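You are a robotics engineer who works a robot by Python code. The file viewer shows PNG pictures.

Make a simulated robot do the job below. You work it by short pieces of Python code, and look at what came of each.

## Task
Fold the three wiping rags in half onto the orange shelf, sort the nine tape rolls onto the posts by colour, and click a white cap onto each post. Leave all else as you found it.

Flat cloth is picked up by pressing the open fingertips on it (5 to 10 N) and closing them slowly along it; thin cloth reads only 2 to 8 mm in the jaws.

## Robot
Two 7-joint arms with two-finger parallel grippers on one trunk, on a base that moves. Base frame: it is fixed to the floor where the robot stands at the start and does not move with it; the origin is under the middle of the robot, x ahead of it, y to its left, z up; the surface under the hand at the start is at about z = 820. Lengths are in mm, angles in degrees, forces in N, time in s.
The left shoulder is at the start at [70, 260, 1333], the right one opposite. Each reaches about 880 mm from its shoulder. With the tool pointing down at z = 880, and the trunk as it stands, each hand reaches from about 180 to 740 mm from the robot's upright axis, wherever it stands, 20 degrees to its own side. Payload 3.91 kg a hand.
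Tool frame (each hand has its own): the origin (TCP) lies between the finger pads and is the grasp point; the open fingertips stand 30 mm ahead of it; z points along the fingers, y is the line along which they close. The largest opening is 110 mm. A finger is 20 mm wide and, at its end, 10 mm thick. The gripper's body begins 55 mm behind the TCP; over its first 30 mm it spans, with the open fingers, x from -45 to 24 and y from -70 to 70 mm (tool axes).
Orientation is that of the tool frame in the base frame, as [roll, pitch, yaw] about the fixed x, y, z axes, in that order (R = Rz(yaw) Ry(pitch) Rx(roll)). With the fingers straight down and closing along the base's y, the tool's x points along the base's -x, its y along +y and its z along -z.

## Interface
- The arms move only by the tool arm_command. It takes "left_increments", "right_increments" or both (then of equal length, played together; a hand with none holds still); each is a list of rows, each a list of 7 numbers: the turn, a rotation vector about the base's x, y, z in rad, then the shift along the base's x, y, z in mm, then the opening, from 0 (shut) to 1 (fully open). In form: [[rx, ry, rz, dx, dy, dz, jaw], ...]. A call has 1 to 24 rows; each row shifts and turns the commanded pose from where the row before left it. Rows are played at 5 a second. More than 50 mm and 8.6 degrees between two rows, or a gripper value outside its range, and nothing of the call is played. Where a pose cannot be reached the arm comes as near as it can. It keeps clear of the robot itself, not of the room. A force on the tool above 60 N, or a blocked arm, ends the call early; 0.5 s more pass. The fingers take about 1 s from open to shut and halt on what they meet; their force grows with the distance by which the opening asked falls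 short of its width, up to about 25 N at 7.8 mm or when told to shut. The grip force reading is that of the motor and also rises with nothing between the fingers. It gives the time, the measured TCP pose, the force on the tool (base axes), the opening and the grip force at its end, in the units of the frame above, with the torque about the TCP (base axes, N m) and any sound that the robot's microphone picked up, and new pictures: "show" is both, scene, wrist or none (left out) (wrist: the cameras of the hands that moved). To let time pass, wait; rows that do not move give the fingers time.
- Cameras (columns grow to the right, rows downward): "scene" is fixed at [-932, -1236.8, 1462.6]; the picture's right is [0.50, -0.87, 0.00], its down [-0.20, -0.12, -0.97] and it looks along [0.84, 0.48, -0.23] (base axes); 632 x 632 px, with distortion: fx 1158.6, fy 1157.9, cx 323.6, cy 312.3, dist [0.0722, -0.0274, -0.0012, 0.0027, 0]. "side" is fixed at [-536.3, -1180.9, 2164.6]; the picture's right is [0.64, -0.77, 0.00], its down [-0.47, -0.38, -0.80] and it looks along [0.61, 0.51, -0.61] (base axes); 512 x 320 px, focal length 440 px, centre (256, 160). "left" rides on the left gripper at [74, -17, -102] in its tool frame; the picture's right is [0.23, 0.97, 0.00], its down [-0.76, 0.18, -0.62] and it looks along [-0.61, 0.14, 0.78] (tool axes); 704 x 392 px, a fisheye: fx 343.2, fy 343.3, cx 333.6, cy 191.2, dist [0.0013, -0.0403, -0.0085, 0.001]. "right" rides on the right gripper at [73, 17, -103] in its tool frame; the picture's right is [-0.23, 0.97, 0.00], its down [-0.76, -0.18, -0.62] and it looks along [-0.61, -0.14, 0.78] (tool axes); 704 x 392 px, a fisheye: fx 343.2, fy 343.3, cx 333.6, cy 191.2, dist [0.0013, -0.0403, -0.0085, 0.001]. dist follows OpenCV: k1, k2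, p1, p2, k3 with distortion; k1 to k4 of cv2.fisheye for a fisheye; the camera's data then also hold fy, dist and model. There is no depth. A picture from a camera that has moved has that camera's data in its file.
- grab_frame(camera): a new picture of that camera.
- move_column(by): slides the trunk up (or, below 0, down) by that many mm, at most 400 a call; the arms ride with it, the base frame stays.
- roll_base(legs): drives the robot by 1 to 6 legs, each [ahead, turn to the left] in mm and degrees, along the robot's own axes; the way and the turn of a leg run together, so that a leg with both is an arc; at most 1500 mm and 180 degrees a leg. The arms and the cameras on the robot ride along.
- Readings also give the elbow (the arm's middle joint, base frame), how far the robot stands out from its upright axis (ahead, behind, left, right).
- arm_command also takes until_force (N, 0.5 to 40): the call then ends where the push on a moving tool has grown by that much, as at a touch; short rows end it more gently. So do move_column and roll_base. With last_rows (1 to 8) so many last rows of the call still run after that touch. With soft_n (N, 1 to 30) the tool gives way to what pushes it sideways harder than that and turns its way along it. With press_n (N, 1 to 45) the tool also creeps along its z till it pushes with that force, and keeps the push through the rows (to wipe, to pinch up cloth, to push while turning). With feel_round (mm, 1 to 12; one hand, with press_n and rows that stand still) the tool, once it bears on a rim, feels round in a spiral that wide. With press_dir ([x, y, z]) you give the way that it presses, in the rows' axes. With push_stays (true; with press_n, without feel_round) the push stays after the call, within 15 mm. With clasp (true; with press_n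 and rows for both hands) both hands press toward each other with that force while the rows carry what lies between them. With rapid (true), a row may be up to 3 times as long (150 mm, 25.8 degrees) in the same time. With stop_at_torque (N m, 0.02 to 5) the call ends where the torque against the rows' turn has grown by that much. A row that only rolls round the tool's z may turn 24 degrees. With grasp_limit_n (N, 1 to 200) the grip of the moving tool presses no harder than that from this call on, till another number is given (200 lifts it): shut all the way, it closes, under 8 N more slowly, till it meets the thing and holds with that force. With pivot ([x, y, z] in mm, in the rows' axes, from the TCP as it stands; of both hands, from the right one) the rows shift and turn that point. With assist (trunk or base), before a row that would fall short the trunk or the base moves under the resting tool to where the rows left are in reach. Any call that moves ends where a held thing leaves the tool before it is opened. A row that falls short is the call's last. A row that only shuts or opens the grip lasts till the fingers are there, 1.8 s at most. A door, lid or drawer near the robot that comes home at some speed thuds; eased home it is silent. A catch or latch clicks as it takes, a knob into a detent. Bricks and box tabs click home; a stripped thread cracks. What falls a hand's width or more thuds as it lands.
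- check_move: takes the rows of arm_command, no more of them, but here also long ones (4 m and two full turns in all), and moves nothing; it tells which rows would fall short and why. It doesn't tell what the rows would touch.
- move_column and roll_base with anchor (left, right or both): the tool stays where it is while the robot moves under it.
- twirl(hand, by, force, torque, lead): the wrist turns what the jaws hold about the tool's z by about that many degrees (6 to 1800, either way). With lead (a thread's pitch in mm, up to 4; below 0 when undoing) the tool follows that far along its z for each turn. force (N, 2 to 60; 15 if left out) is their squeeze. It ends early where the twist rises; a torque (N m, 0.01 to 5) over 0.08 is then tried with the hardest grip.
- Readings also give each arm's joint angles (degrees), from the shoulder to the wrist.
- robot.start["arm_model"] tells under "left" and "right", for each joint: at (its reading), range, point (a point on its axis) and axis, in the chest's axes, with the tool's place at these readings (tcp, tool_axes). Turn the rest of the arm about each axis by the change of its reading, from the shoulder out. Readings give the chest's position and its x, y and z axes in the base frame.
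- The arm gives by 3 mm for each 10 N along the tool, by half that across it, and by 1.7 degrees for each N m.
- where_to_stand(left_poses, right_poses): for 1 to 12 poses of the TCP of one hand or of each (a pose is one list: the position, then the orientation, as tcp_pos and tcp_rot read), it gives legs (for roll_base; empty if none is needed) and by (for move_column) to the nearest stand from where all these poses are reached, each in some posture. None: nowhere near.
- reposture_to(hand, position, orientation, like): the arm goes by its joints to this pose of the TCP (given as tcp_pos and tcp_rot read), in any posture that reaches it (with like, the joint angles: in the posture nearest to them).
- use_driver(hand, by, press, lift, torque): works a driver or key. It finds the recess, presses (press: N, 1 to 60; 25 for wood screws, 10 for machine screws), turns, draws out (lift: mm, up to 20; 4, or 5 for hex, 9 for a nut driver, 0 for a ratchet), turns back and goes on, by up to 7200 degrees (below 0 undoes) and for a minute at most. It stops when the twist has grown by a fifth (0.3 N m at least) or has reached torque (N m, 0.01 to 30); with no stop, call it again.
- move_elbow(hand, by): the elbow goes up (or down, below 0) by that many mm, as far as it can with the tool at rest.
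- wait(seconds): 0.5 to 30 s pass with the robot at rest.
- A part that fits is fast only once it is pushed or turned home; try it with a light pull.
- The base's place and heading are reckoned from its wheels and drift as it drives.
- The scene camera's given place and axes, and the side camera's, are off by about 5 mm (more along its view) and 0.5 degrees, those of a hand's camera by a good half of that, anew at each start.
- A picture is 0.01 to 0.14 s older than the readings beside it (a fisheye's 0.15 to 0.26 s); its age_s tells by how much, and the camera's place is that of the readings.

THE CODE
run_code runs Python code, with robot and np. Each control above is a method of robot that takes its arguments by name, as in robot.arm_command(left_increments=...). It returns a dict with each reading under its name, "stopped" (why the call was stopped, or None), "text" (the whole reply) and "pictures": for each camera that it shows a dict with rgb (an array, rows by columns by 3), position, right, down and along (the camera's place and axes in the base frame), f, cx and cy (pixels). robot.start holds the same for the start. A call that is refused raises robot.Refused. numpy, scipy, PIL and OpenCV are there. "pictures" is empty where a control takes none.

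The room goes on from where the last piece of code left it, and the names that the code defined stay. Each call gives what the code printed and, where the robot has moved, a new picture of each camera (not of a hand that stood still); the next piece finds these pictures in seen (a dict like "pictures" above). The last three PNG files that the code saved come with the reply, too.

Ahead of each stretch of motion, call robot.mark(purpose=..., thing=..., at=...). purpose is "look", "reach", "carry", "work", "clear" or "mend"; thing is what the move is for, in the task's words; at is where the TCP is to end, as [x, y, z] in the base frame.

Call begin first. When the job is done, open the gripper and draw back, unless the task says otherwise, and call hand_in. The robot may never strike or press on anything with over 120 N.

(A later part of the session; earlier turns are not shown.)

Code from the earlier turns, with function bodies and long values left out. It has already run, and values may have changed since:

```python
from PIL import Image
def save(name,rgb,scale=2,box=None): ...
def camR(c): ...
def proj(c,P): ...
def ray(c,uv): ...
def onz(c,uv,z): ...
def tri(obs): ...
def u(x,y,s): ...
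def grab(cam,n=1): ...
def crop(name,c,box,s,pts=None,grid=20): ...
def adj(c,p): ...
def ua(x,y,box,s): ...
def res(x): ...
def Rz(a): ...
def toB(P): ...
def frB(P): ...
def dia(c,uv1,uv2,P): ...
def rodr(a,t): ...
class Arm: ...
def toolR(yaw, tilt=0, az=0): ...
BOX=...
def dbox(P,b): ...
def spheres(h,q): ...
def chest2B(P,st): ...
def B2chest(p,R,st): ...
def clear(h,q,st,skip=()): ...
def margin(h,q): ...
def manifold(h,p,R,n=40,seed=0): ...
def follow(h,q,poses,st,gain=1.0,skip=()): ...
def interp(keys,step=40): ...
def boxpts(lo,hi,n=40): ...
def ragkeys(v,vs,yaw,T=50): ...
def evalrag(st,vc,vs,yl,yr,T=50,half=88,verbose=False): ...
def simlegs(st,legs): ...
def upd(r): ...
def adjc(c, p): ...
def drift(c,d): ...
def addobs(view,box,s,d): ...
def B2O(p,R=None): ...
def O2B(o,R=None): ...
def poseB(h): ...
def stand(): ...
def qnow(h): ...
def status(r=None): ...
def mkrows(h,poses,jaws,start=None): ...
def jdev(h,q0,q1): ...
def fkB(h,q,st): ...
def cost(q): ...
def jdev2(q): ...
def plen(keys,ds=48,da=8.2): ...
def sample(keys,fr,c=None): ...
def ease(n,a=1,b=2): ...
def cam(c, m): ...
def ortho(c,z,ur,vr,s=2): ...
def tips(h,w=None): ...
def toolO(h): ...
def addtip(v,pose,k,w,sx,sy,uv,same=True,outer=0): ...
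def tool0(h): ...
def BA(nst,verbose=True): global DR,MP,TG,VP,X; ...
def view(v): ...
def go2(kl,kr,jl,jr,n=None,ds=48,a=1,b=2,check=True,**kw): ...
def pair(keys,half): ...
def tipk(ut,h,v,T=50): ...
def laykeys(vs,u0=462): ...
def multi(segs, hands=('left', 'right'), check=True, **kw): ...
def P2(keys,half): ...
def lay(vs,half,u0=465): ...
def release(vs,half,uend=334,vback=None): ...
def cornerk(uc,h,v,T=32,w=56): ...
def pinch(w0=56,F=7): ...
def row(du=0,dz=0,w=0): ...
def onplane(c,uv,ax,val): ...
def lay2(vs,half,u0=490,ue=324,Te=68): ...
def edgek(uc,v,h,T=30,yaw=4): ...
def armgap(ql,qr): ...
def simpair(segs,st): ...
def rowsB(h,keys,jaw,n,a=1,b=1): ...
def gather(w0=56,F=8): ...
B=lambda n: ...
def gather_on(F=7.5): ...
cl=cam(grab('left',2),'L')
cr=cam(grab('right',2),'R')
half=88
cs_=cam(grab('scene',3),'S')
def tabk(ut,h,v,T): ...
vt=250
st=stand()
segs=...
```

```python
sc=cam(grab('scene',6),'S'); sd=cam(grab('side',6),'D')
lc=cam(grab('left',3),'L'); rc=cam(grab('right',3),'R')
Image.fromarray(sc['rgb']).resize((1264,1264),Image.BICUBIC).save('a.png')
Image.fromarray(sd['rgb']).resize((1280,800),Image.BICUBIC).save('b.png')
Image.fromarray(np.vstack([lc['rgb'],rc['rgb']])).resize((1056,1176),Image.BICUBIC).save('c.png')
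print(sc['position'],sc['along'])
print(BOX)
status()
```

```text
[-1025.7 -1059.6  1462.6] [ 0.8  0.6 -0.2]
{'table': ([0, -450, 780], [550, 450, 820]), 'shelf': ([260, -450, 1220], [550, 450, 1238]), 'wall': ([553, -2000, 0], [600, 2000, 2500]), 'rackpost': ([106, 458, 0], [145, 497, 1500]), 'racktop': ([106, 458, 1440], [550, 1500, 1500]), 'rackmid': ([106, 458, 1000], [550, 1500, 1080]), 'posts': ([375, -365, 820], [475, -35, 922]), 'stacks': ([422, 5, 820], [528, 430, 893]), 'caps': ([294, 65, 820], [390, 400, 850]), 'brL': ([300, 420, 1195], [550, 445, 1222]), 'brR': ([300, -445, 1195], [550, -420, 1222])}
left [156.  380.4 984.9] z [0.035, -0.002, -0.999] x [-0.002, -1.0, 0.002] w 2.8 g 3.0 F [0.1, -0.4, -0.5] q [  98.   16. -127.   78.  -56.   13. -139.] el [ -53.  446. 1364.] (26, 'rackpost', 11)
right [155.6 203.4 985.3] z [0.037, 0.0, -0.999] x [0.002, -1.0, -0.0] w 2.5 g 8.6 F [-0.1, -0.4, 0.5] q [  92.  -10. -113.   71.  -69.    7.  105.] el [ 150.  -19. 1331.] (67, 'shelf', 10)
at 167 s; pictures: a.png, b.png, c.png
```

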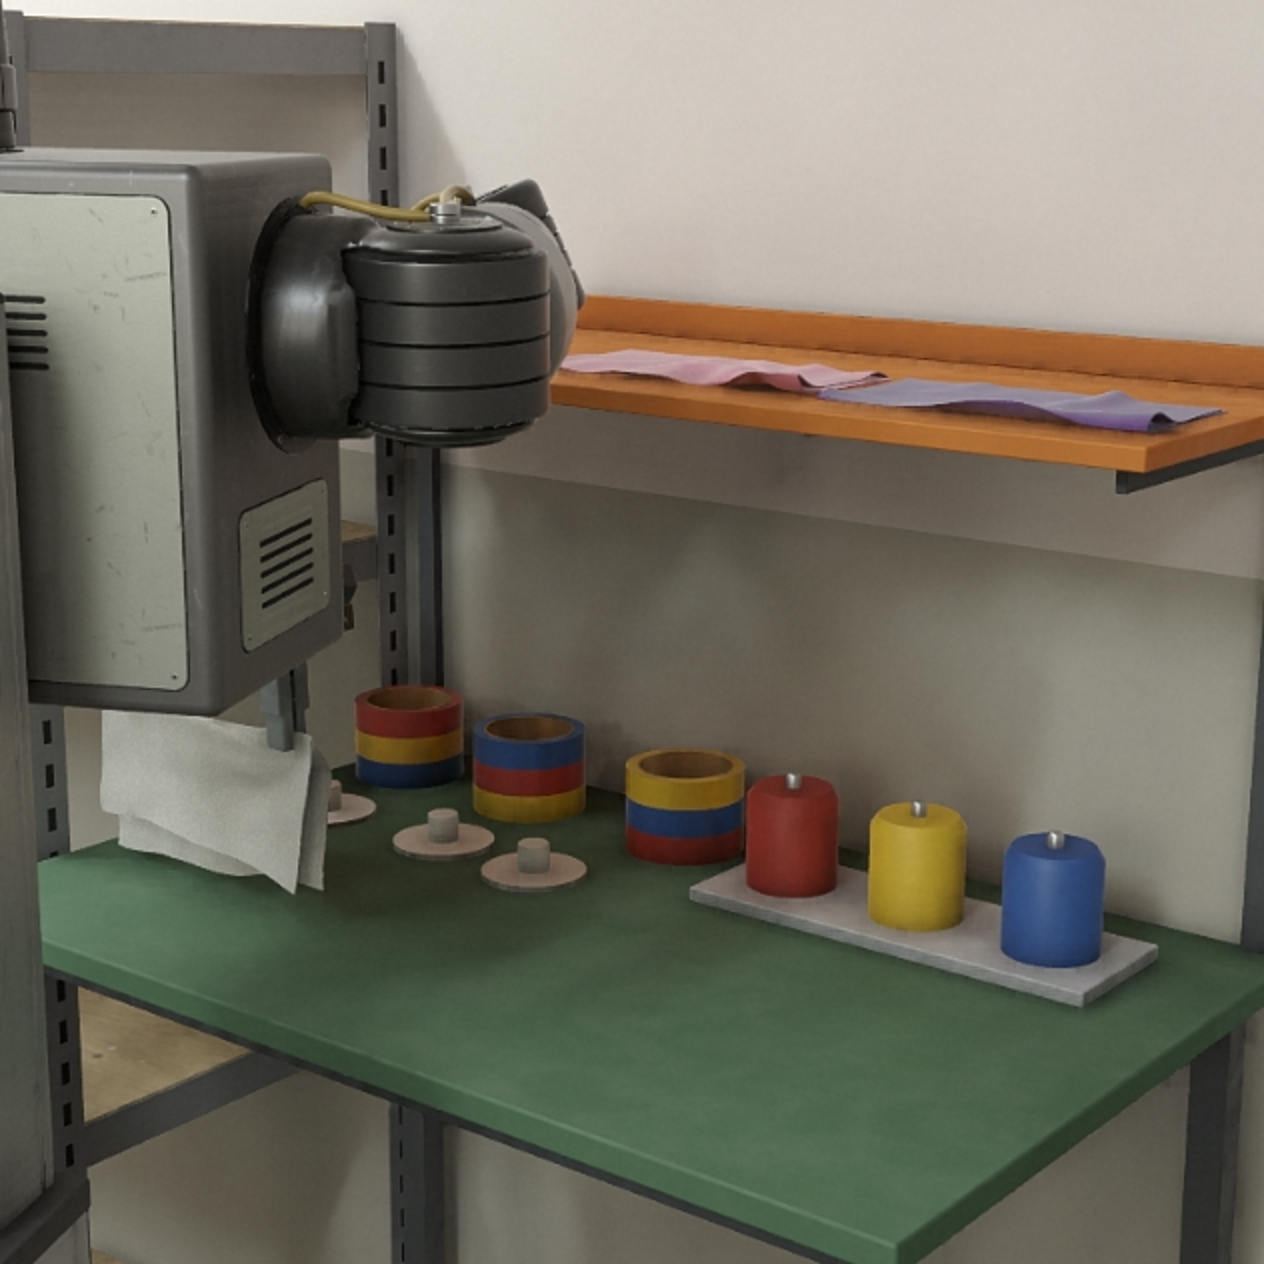

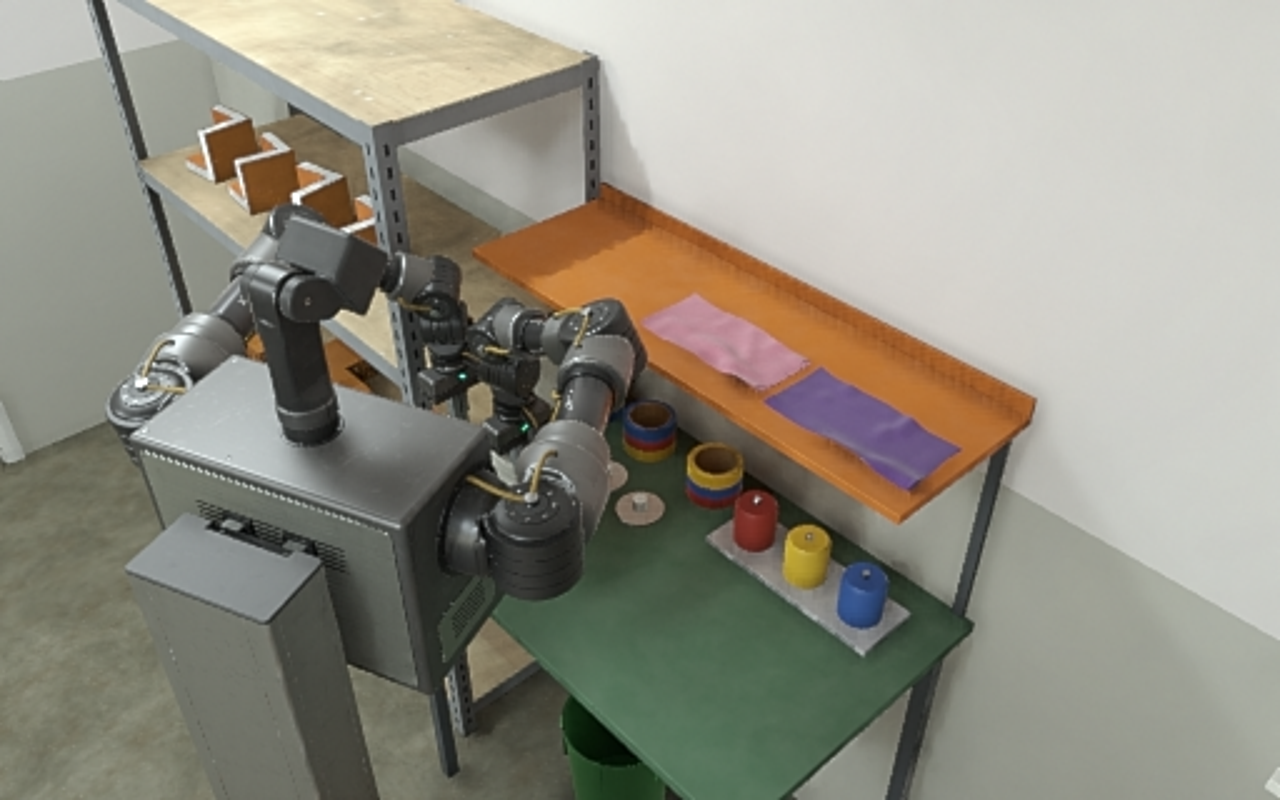

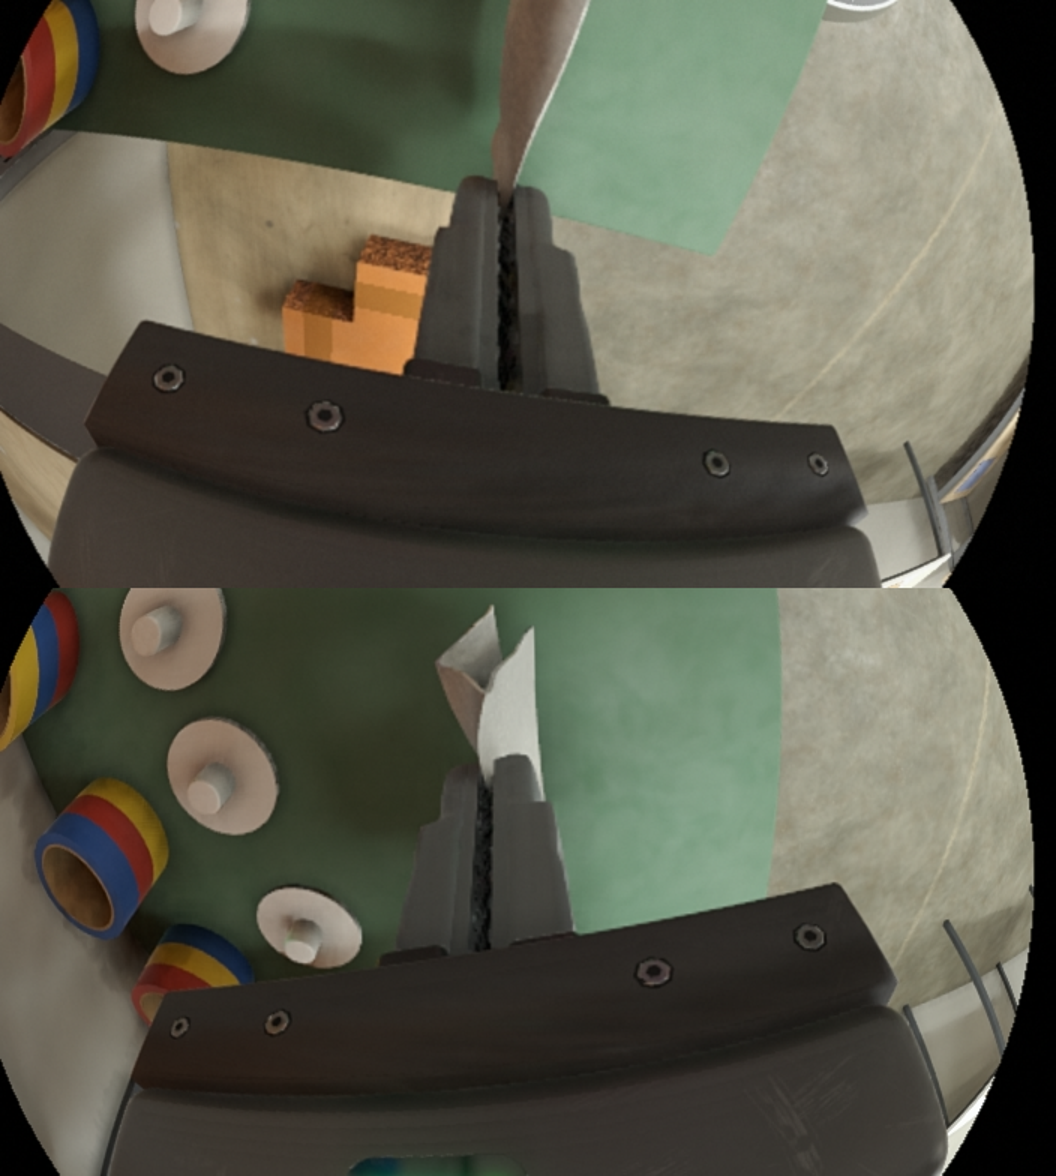

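```python
half=88
def laysegs(vt,Tf):
    s=Tf/46
    k1=[tabk(225,140,(292+vt)/2,0),tabk(262,132,vt,10)]
    k2=[tabk(246,112,vt,24*s),tabk(220,88,vt,34*s),tabk(186,56,vt,42*s),tabk(152,28,vt,46*s),tabk(128,13,vt,Tf)]
    return [(P2(k1,half),0,5,1,1),(P2(k2,half),0,9,1,2)]
def chk(segs,hands=('left','right')):
    rows={h:[] for h in hands}; cur={h:poseB(h) for h in hands}
    for ks,j,n,a,b in segs:
        for h in hands:
            k=[cur[h]]+[(np.array(p,float),R) for p,R in ks[h]]
            rows[h]+=mkrows(h,sample(k,ease(n,a,b)),[0]*n,cur[h]); cur[h]=k[-1]
    return robot.check_move(**{h+'_increments':v for h,v in rows.items()})['text']
for vt in (190,210,230):
    for Tf in (35,40,46):
        s=laysegs(vt,Tf); print(vt,Tf,chk(s)[:200],simpair(s,stand()))
```

```text
190 35 every row is in reach ([39, 38, 36, 38, 38, 38, 38, 38, 38, 38, 38, 38, 38, 38], True, (-12, 'shelf', 10))
190 40 every row is in reach ([39, 38, 36, 38, 38, 38, 38, 38, 38, 38, 38, 38, 38, 39], False, (-12, 'shelf', 10))
190 46 right hand would fall short: row 13, 14 (row 13: joint 2, 5 at its end (1 is at the shoulder); short by 17.0 mm and 1.0 degrees; another posture of the arm reaches the last pose; with assist the robot ([39, 38, 36, 38, 38, 38, 38, 38, 38, 38, 38, 42, 46, 49], False, (-12, 'shelf', 10))
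210 35 every row is in reach ([39, 38, 35, 38, 38, 38, 38, 38, 38, 38, 38, 38, 38, 38], True, (-10, 'shelf', 10))
210 40 every row is in reach ([39, 38, 35, 38, 38, 38, 38, 38, 38, 38, 38, 38, 38, 41], False, (-10, 'shelf', 10))
210 46 right hand would fall short: row 13, 14 (row 13: joint 2, 5 at its end (1 is at the shoulder); short by 20.0 mm and 1.0 degrees; another posture of the arm reaches the last pose; with assist the robot ([39, 38, 35, 38, 38, 38, 38, 38, 38, 38, 38, 45, 49, 52], False, (-10, 'shelf', 10))
230 35 every row is in reach ([39, 38, 34, 38, 38, 38, 38, 38, 38, 38, 38, 38, 38, 38], True, (-8, 'shelf', 10))
230 40 every row is in reach ([39, 38, 34, 38, 38, 38, 38, 38, 38, 38, 38, 38, 40, 42], False, (-8, 'shelf', 10))
230 46 right hand would fall short: row 13, 14 (row 13: joint 2, 5 at its end (1 is at the shoulder); short by 23.0 mm and 1.0 degrees; another posture of the arm reaches the last pose; with assist the robot ([39, 38, 34, 38, 38, 38, 38, 38, 38, 38, 38, 46, 53, 54], False, (-8, 'shelf', 10))
at 167 s; pictures: scene, side
```

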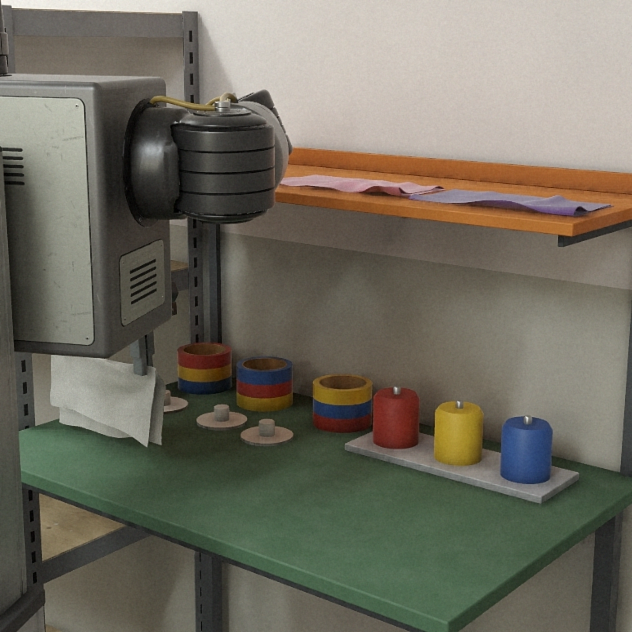

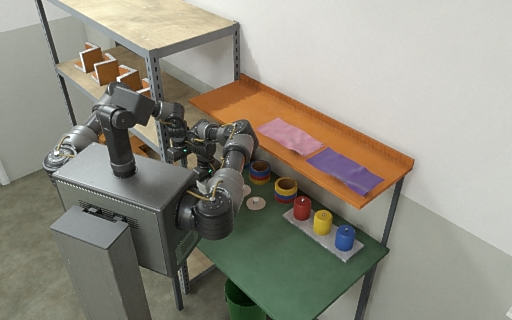

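```python
def laysegs(vt,Tf,u0,T0,T1):
    k1=[tabk(u0-45,142,(292+vt)/2,T0),tabk(u0,134,vt,T1)]
    Ts=np.linspace(T1,Tf,6)[1:]
    k2=[tabk(u0-16,112,vt,Ts[0]),tabk(u0-42,88,vt,Ts[1]),tabk(u0-76,56,vt,Ts[2]),tabk(u0-110,28,vt,Ts[3]),tabk(u0-134,13,vt,Tf)]
    return [(P2(k1,half),0,5,1,1),(P2(k2,half),0,9,1,2)]
for vt in (215,244):
  for u0 in (240,262):
    for Tf in (32,36):
      for T0,T1 in ((10,22),(14,28)):
        s=laysegs(vt,Tf,u0,T0,T1); o=simpair(s,stand()); print(vt,u0,Tf,T0,T1,chk(s)[:80],min(o[0]),o[1:])
```

```text
215 240 32 10 22 every row is in reach 38 (True, (34, 'rackpost', 8))
215 240 32 14 28 every row is in reach 38 (True, (32, 'rackpost', 8))
215 240 36 10 22 every row is in reach 38 (False, (34, 'rackpost', 8))
215 240 36 14 28 every row is in reach 38 (False, (32, 'rackpost', 8))
215 262 32 10 22 every row is in reach 38 (True, (32, 'shelf', 5))
215 262 32 14 28 every row is in reach 38 (True, (33, 'rackpost', 8))
215 262 36 10 22 every row is in reach 38 (True, (33, 'shelf', 10))
215 262 36 14 28 every row is in reach 38 (True, (33, 'rackpost', 8))
244 240 32 10 22 every row is in reach 38 (True, (31, 'rackpost', 8))
244 240 32 14 28 every row is in reach 38 (True, (29, 'rackpost', 8))
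244 240 36 10 22 every row is in reach 38 (False, (31, 'rackpost', 8))
244 240 36 14 28 every row is in reach 38 (False, (29, 'rackpost', 8))
244 262 32 10 22 every row is in reach 38 (True, (31, 'rackpost', 8))
244 262 32 14 28 every row is in reach 38 (True, (30, 'rackpost', 8))
244 262 36 10 22 every row is in reach 38 (True, (31, 'rackpost', 8))
244 262 36 14 28 every row is in reach 38 (True, (30, 'rackpost', 8))
at 167 s; pictures: scene, side
```

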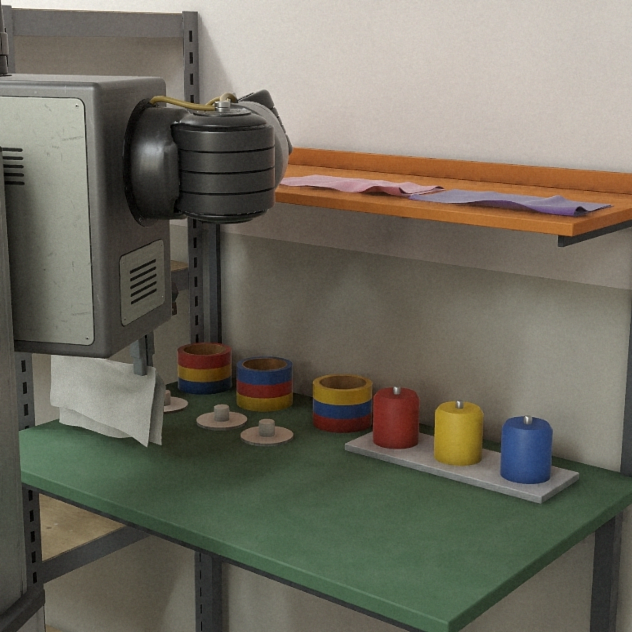

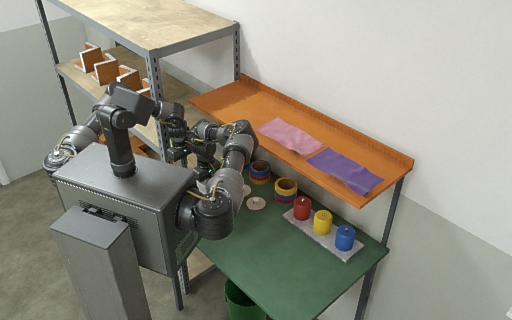

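```python
vt=244
robot.mark(purpose='mend',thing='white wiping rag',at=[float(x) for x in B2O(np.array(tabk(128,13,vt,36)[0]))])
r=multi(laysegs(vt,36,262,14,28),grasp_limit_n=200)
sc=cam(grab('scene',6),'S'); lc=cam(grab('left',3),'L'); rc=cam(grab('right',3),'R')
crop('a.png',sc,(0,330,320,550),4)
Image.fromarray(np.vstack([lc['rgb'],rc['rgb']])).resize((1056,1176),Image.BICUBIC).save('b.png')
Image.fromarray(np.hstack([ortho(lc,823,(60,340),(80,420),2),ortho(rc,823,(60,340),(80,420),2)])).save('c.png')
```

```text
t 170.6 stopped: None {"left joints allow a turn about the tool's z of": [30.0, -360.0], "right joints allow a turn about the tool's z of": [40.0, -310.0]}
left [109.6 332.  857.1] z [0.589, 0.005, -0.808] x [0.003, -1.0, -0.003] w 2.8 g 2.4 F [0.2, 0.2, -0.6] q [  78.   28. -132.  100.  -11.  -40. -151.] el [-118.  503. 1241.] (46, 'table', 16)
right [109.9 156.8 857.1] z [0.592, -0.0, -0.806] x [-0.0, -1.0, 0.0] w 2.5 g 8.1 F [0.2, -0.3, 0.0] q [  75.  -22. -131.   77.  -78.  -34.  135.] el [  81.   30. 1223.] (46, 'table', 16)
at 171 s; pictures: scene, right, left, side, a.png, b.png, c.png
```

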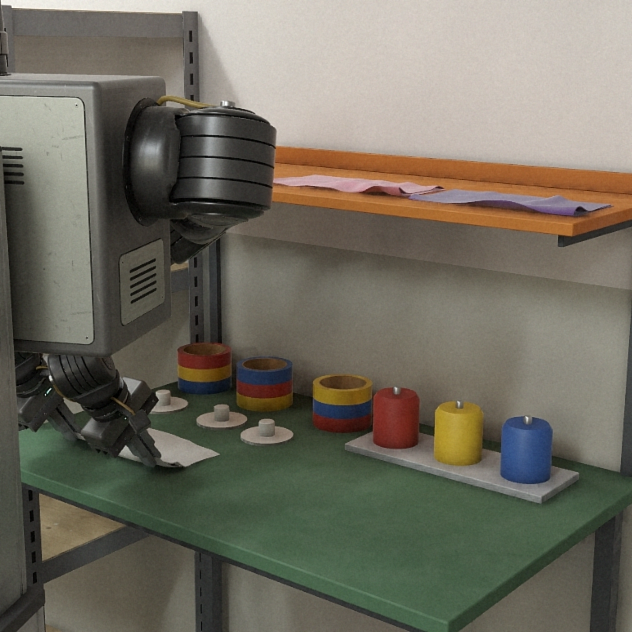

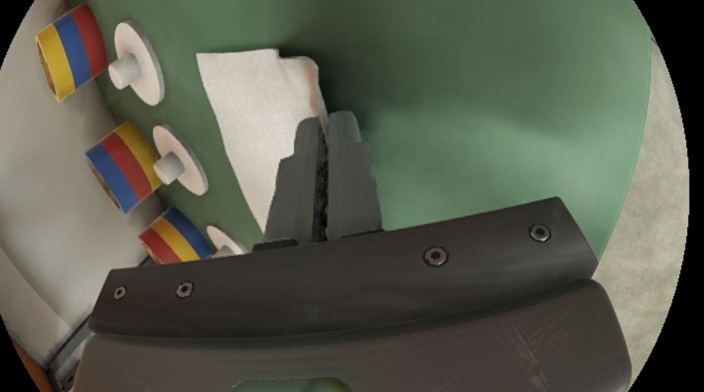

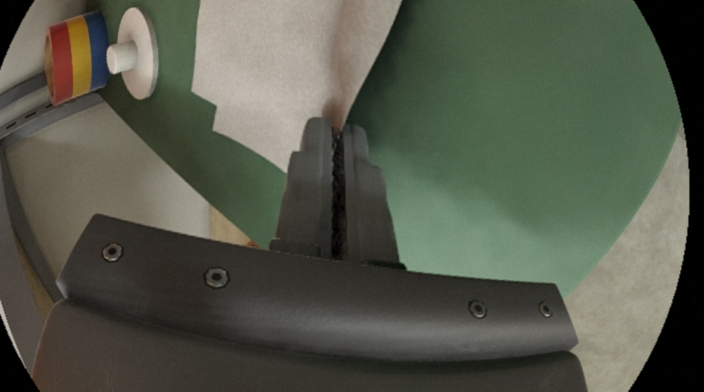

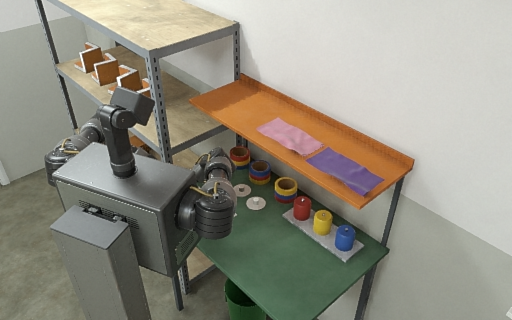

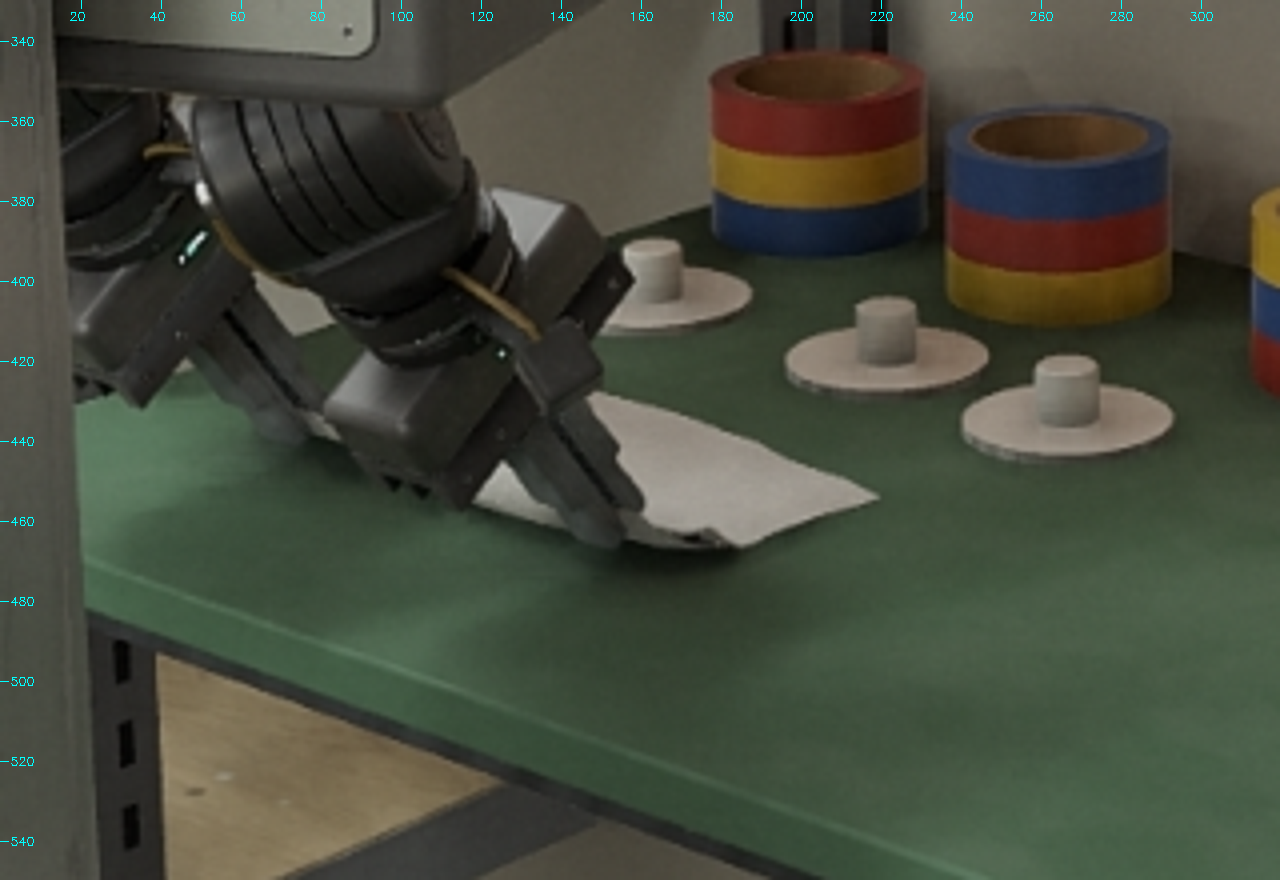

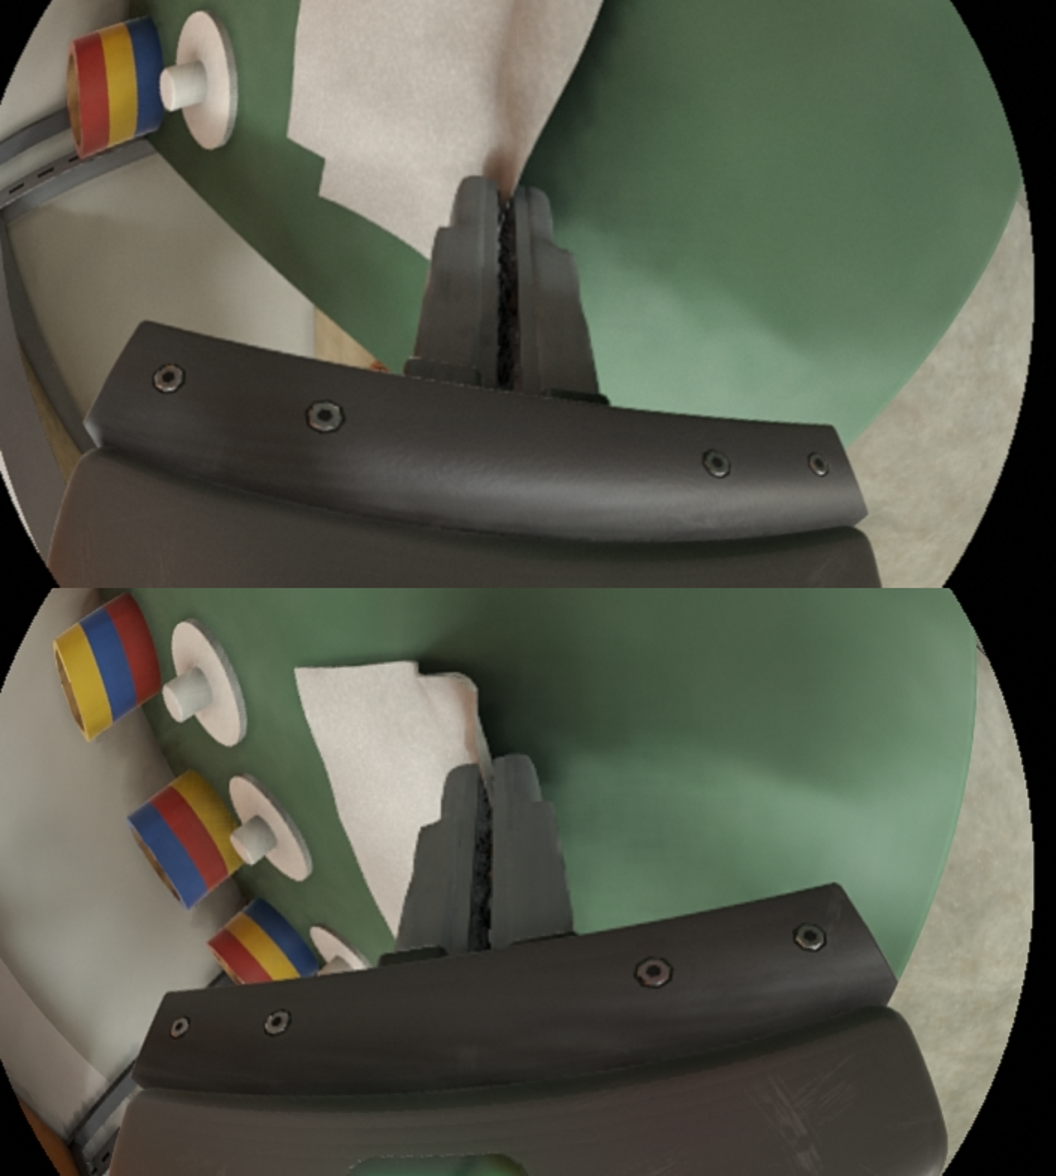

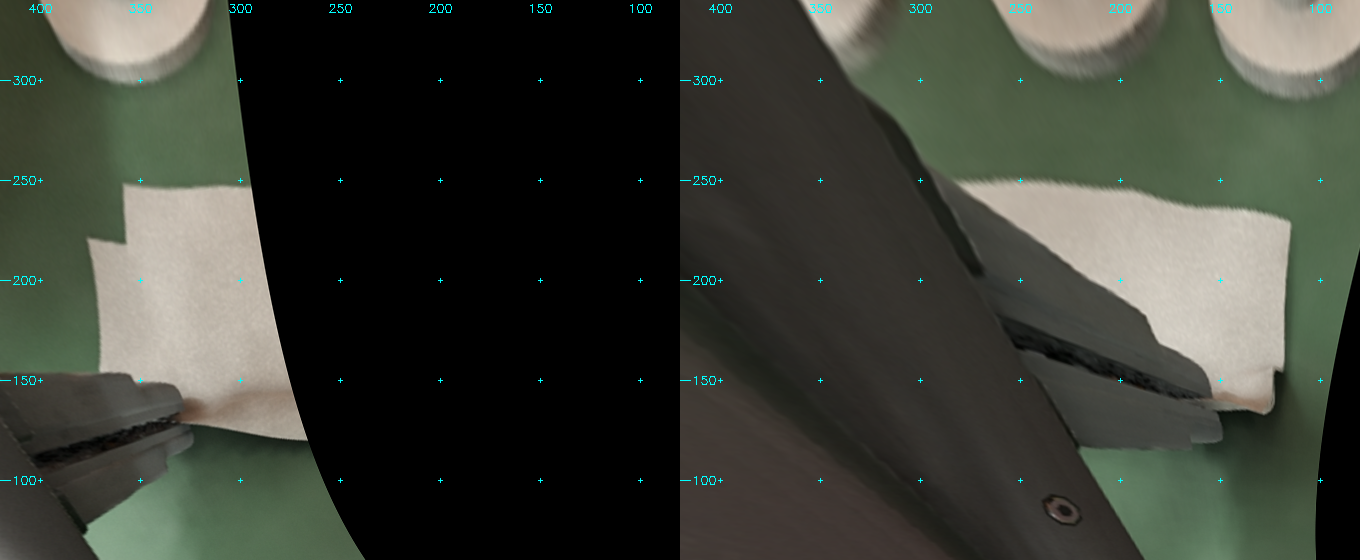

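```python
vL=332
def one(keys): return [(p,toolR(-90,t)) for p,t in keys]
segs=[(dict(left=one([tabk(128,16,vL,36)])),16,3,0,0),
      (dict(left=one([tabk(112,24,vL,32),tabk(112,40,vL,18),tabk(136,32,vL,0)])),([0,0.4,1],[16,18,34]),7,1,1)]
robot.mark(purpose='mend',thing='white wiping rag',at=[float(x) for x in B2O(np.array(tabk(136,32,vL,0)[0]))])
r=multi(segs,hands=('left',))
print(armgap(qnow('left'),qnow('right')))
sc=cam(grab('scene',6),'S'); lc=cam(grab('left',3),'L'); rc=cam(grab('right',3),'R')
crop('a.png',sc,(0,330,320,550),4)
crop('b.png',lc,(150,0,520,240),3)
Image.fromarray(ortho(lc,824,(60,300),(200,440),4)).save('c.png')
```

```text
t 173.0 stopped: None {"left joints allow a turn about the tool's z of": [40.0, -330.0]}
left [136.6 331.9 882.9] z [0.005, 0.0, -1.0] x [0.003, -1.0, 0.0] w 33.6 g 0.1 F [-0.1, -0.1, 0.3] q [  86.   11. -126.   74.  -54.    5. -138.] el [ -37.  420. 1284.] (58, 'rackpost', 7)
right [109.9 156.8 857.3] z [0.592, -0.002, -0.806] x [-0.0, -1.0, 0.002] w 2.5 g 8.5 F [0.3, -0.8, 0.2] q [  75.  -22. -131.   78.  -78.  -34.  135.] el [  81.   30. 1223.] (46, 'table', 16)
(53, (np.int64(13), np.int64(14)))
at 173 s; pictures: scene, left, side, a.png, b.png, c.png
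```

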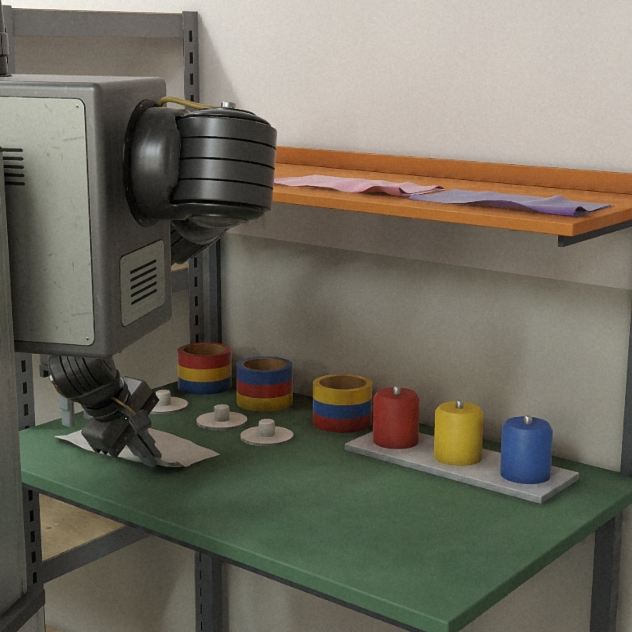

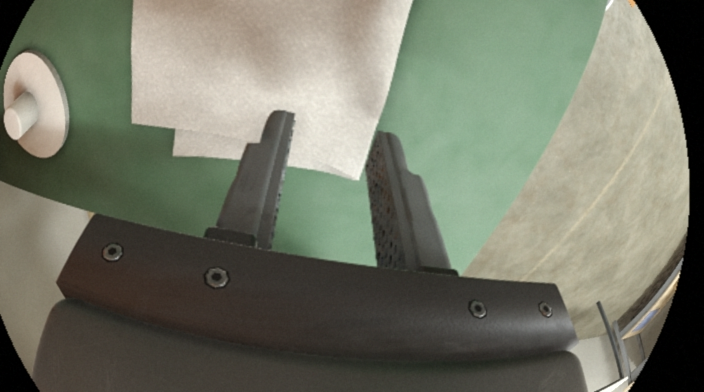

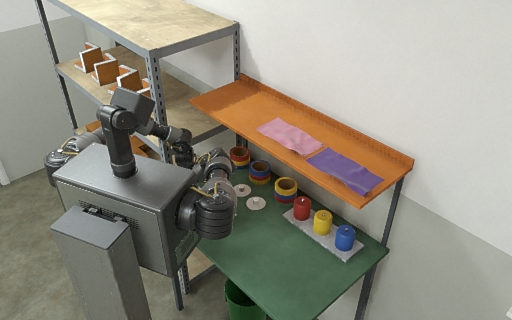

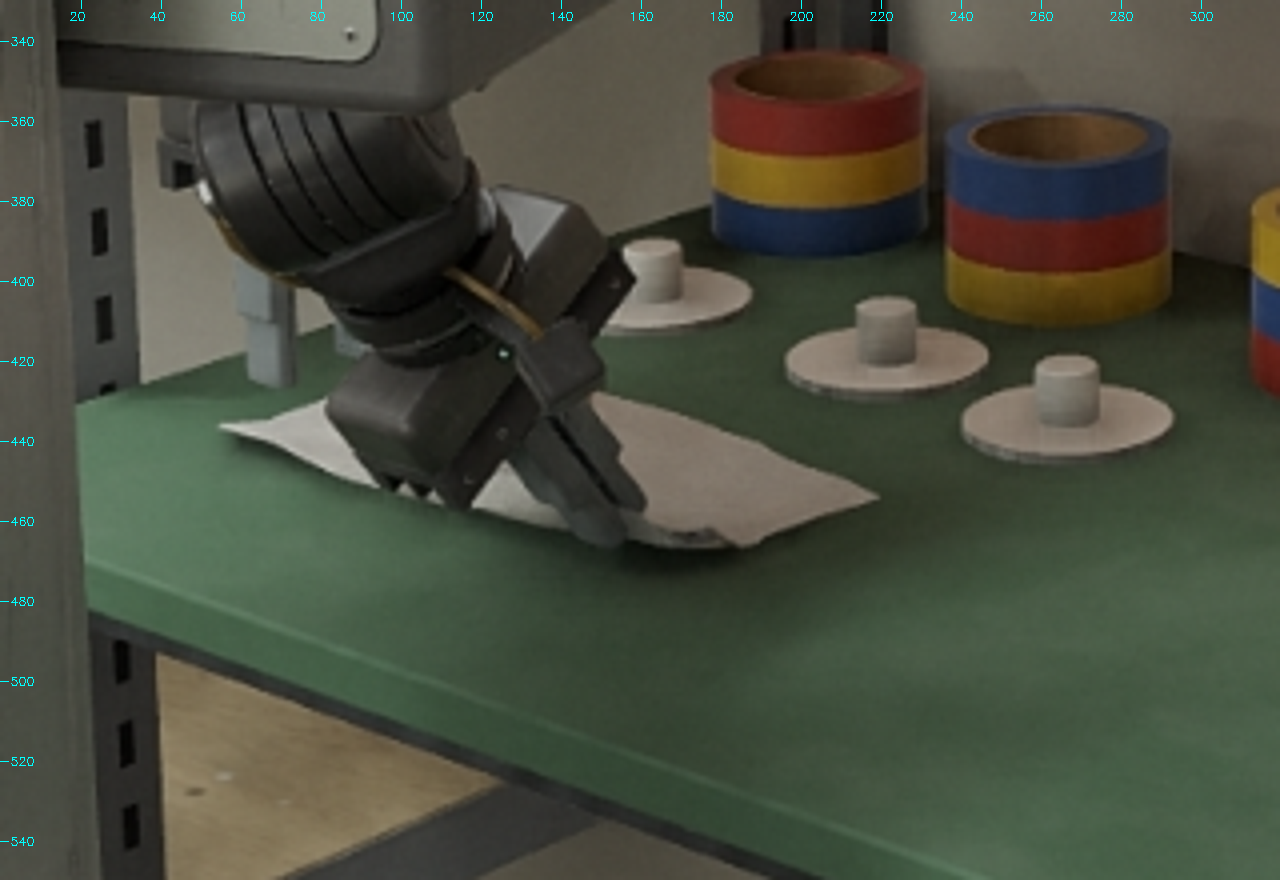

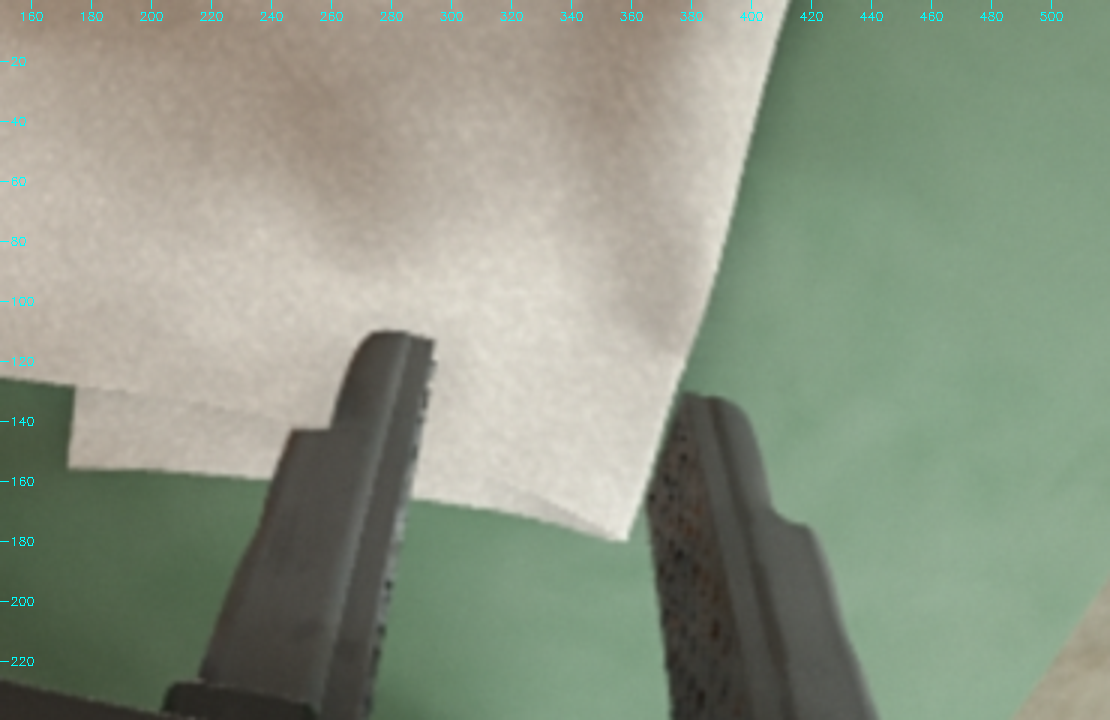

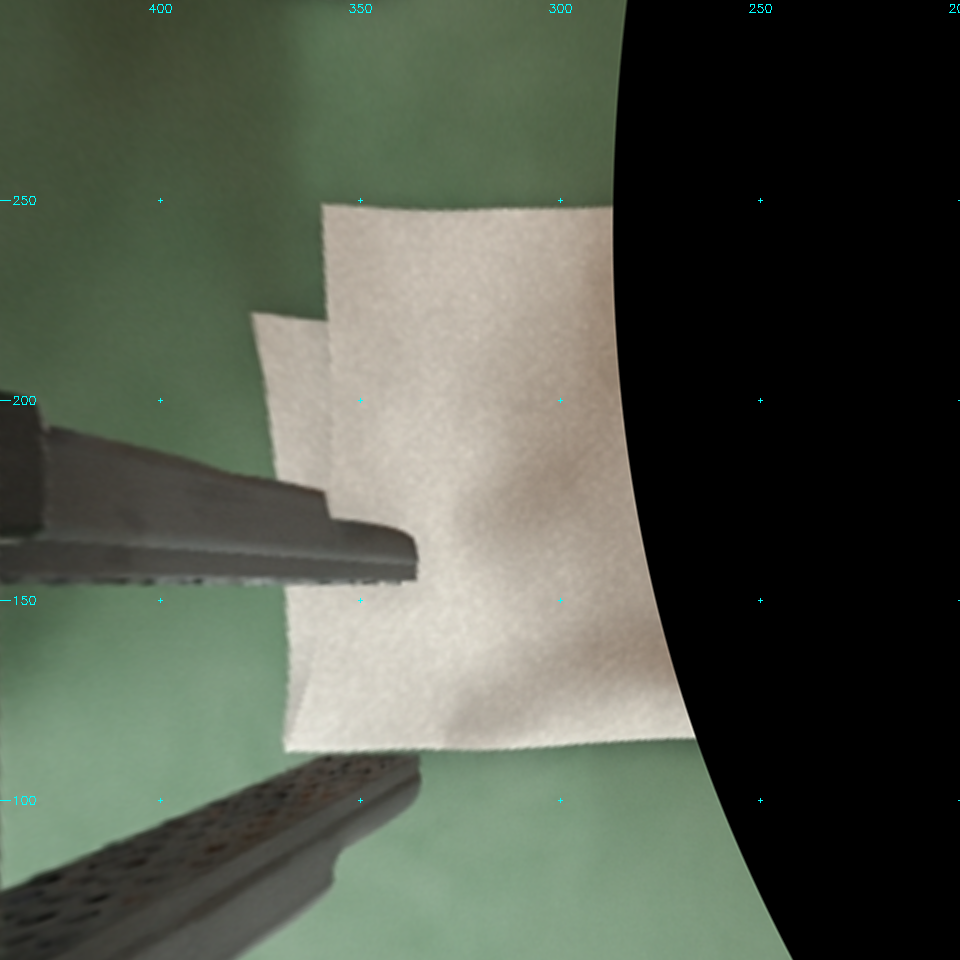

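```python
robot.mark(purpose='mend',thing='white wiping rag',at=[float(x) for x in B2O(np.array([114,vL,852.]))])
r=multi([(dict(left=one([([127,vL,864],2),([126,vL,855],2)])),30,4,0,1)],hands=('left',))
rows=[row(0,0,30)]*4+[row(-2.5,0,25),row(-2.5,0,20),row(-2.5,0,15)]+[row(0,0,15)]
r=robot.arm_command(left_increments=rows,press_n=7); status(r)
lc=cam(grab('left',3),'L')
crop('b.png',lc,(150,0,520,240),3)
Image.fromarray(ortho(lc,824,(60,300),(200,440),4)).save('c.png')
```

```text
t 174.3 stopped: None {"left joints allow a turn about the tool's z of": [40.0, -330.0]}
left [126.1 331.5 854.9] z [0.028, 0.002, -1.0] x [0.002, -1.0, -0.002] w 29.7 g 0.0 F [0.2, -0.2, 0.2] q [  83.   12. -126.   75.  -51.    1. -138.] el [ -44.  424. 1265.] (61, 'rackpost', 7)
right [110.1 156.6 857.2] z [0.592, -0.002, -0.806] x [-0.0, -1.0, 0.002] w 2.5 g 8.6 F [0.2, -0.7, 0.2] q [  75.  -22. -131.   78.  -78.  -34.  135.] el [  81.   30. 1223.] (46, 'table', 16)
t 176.2 stopped: None {"left joints allow a turn about the tool's z of": [40.0, -330.0]}
left [121.1 331.1 851.4] z [0.04, -0.0, -0.999] x [-0.004, -1.0, 0.0] w 13.7 g 0.6 F [3.7, -0.6, 7.1] q [  82.   13. -126.   76.  -50.   -0. -138.] el [ -46.  429. 1263.] (63, 'rackpost', 7)
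right [110.1 156.3 857.3] z [0.592, -0.0, -0.806] x [-0.0, -1.0, 0.0] w 2.5 g 8.5 F [0.2, -0.4, 0.0] q [  75.  -22. -131.   78.  -78.  -34.  135.] el [  81.   30. 1223.] (46, 'table', 16)
at 176 s; pictures: scene, left, side, b.png, c.png
```

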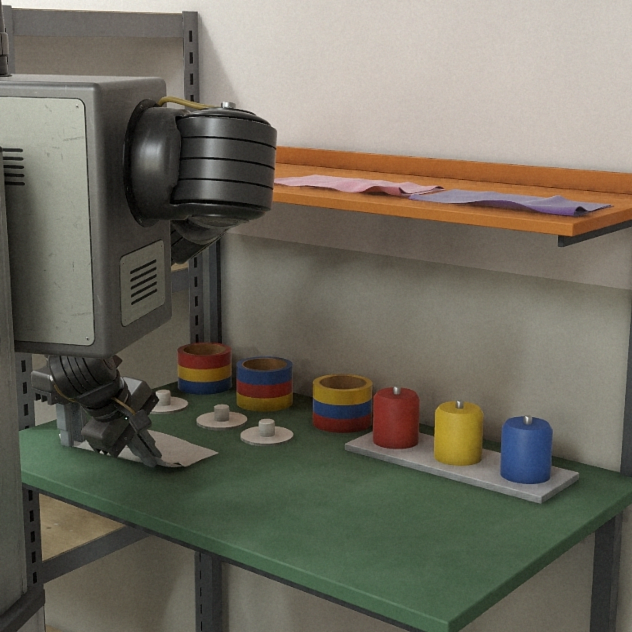

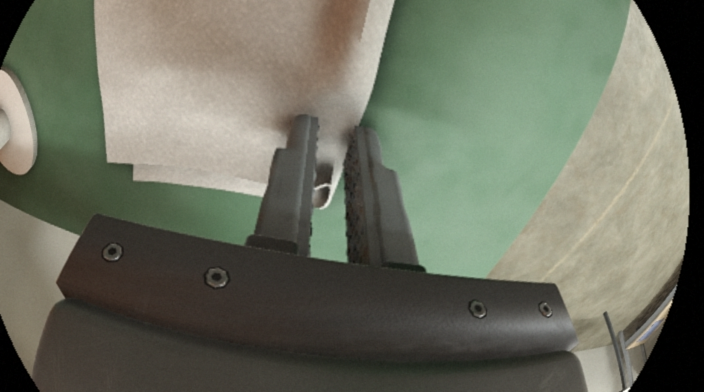

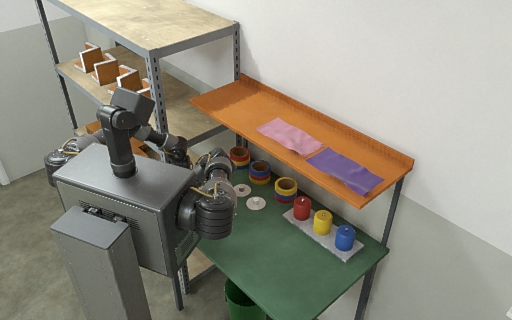

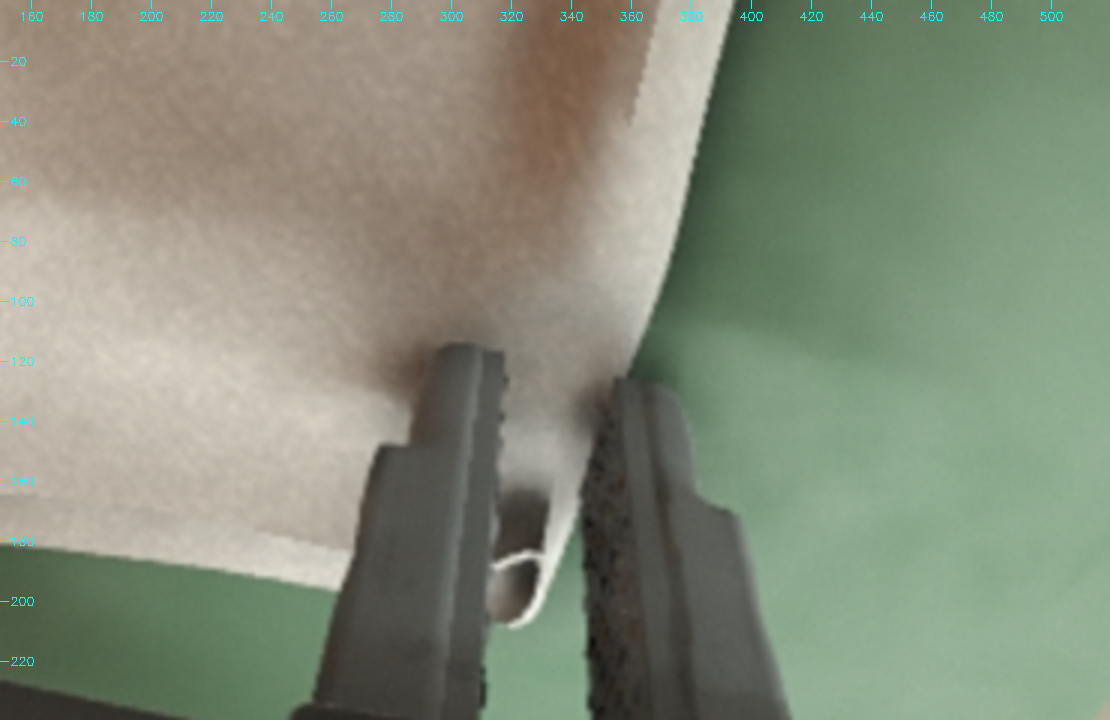

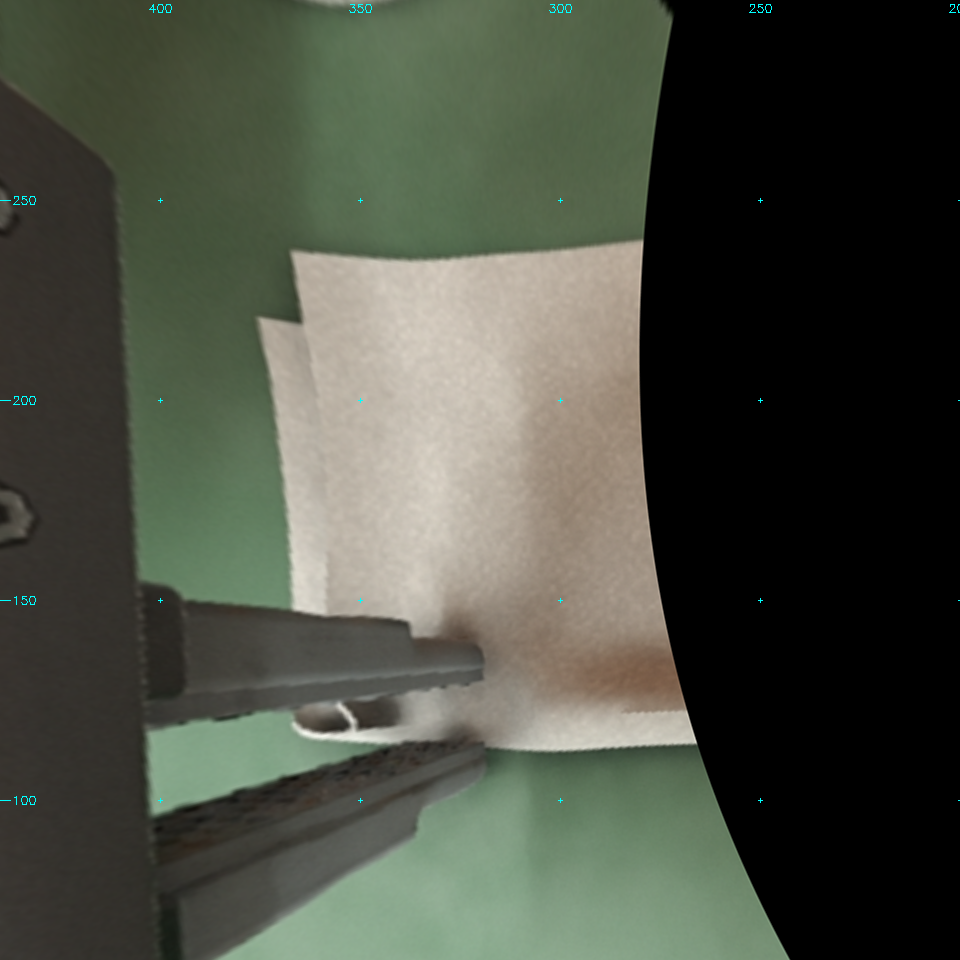

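```python
rows=[row(0,0,14)]*2+[row(-3.5,0,14)]*3+[row(0,0,14),row(0,0,0),row(0,0,0)]
r=robot.arm_command(left_increments=rows,press_n=6); status(r)
lc=cam(grab('left',3),'L')
crop('b.png',lc,(150,0,520,240),3)
Image.fromarray(ortho(lc,824,(60,300),(200,440),4)).save('c.png')
```

```text
t 178.5 stopped: None {'left_mean force': [3.39, -0.36, 5.94], 'right_mean force': [0.29, -0.26, 0.04], "left joints allow a turn about the tool's z of": [40.0, -330.0]}
left [110.  331.4 851.6] z [0.038, 0.003, -0.999] x [-0.005, -1.0, -0.003] w 2.0 g 25.7 F [3.2, 0.3, 6.7] q [  83.   14. -126.   79.  -50.   -2. -137.] el [ -51.  436. 1264.] (63, 'rackpost', 8)
right [109.9 156.5 857.4] z [0.592, 0.001, -0.806] x [0.002, -1.0, 0.0] w 2.5 g 8.4 F [0.3, -0.3, -0.1] q [  75.  -22. -131.   78.  -78.  -34.  135.] el [  81.   30. 1223.] (46, 'table', 16)
at 179 s; pictures: scene, left, side, b.png, c.png
```

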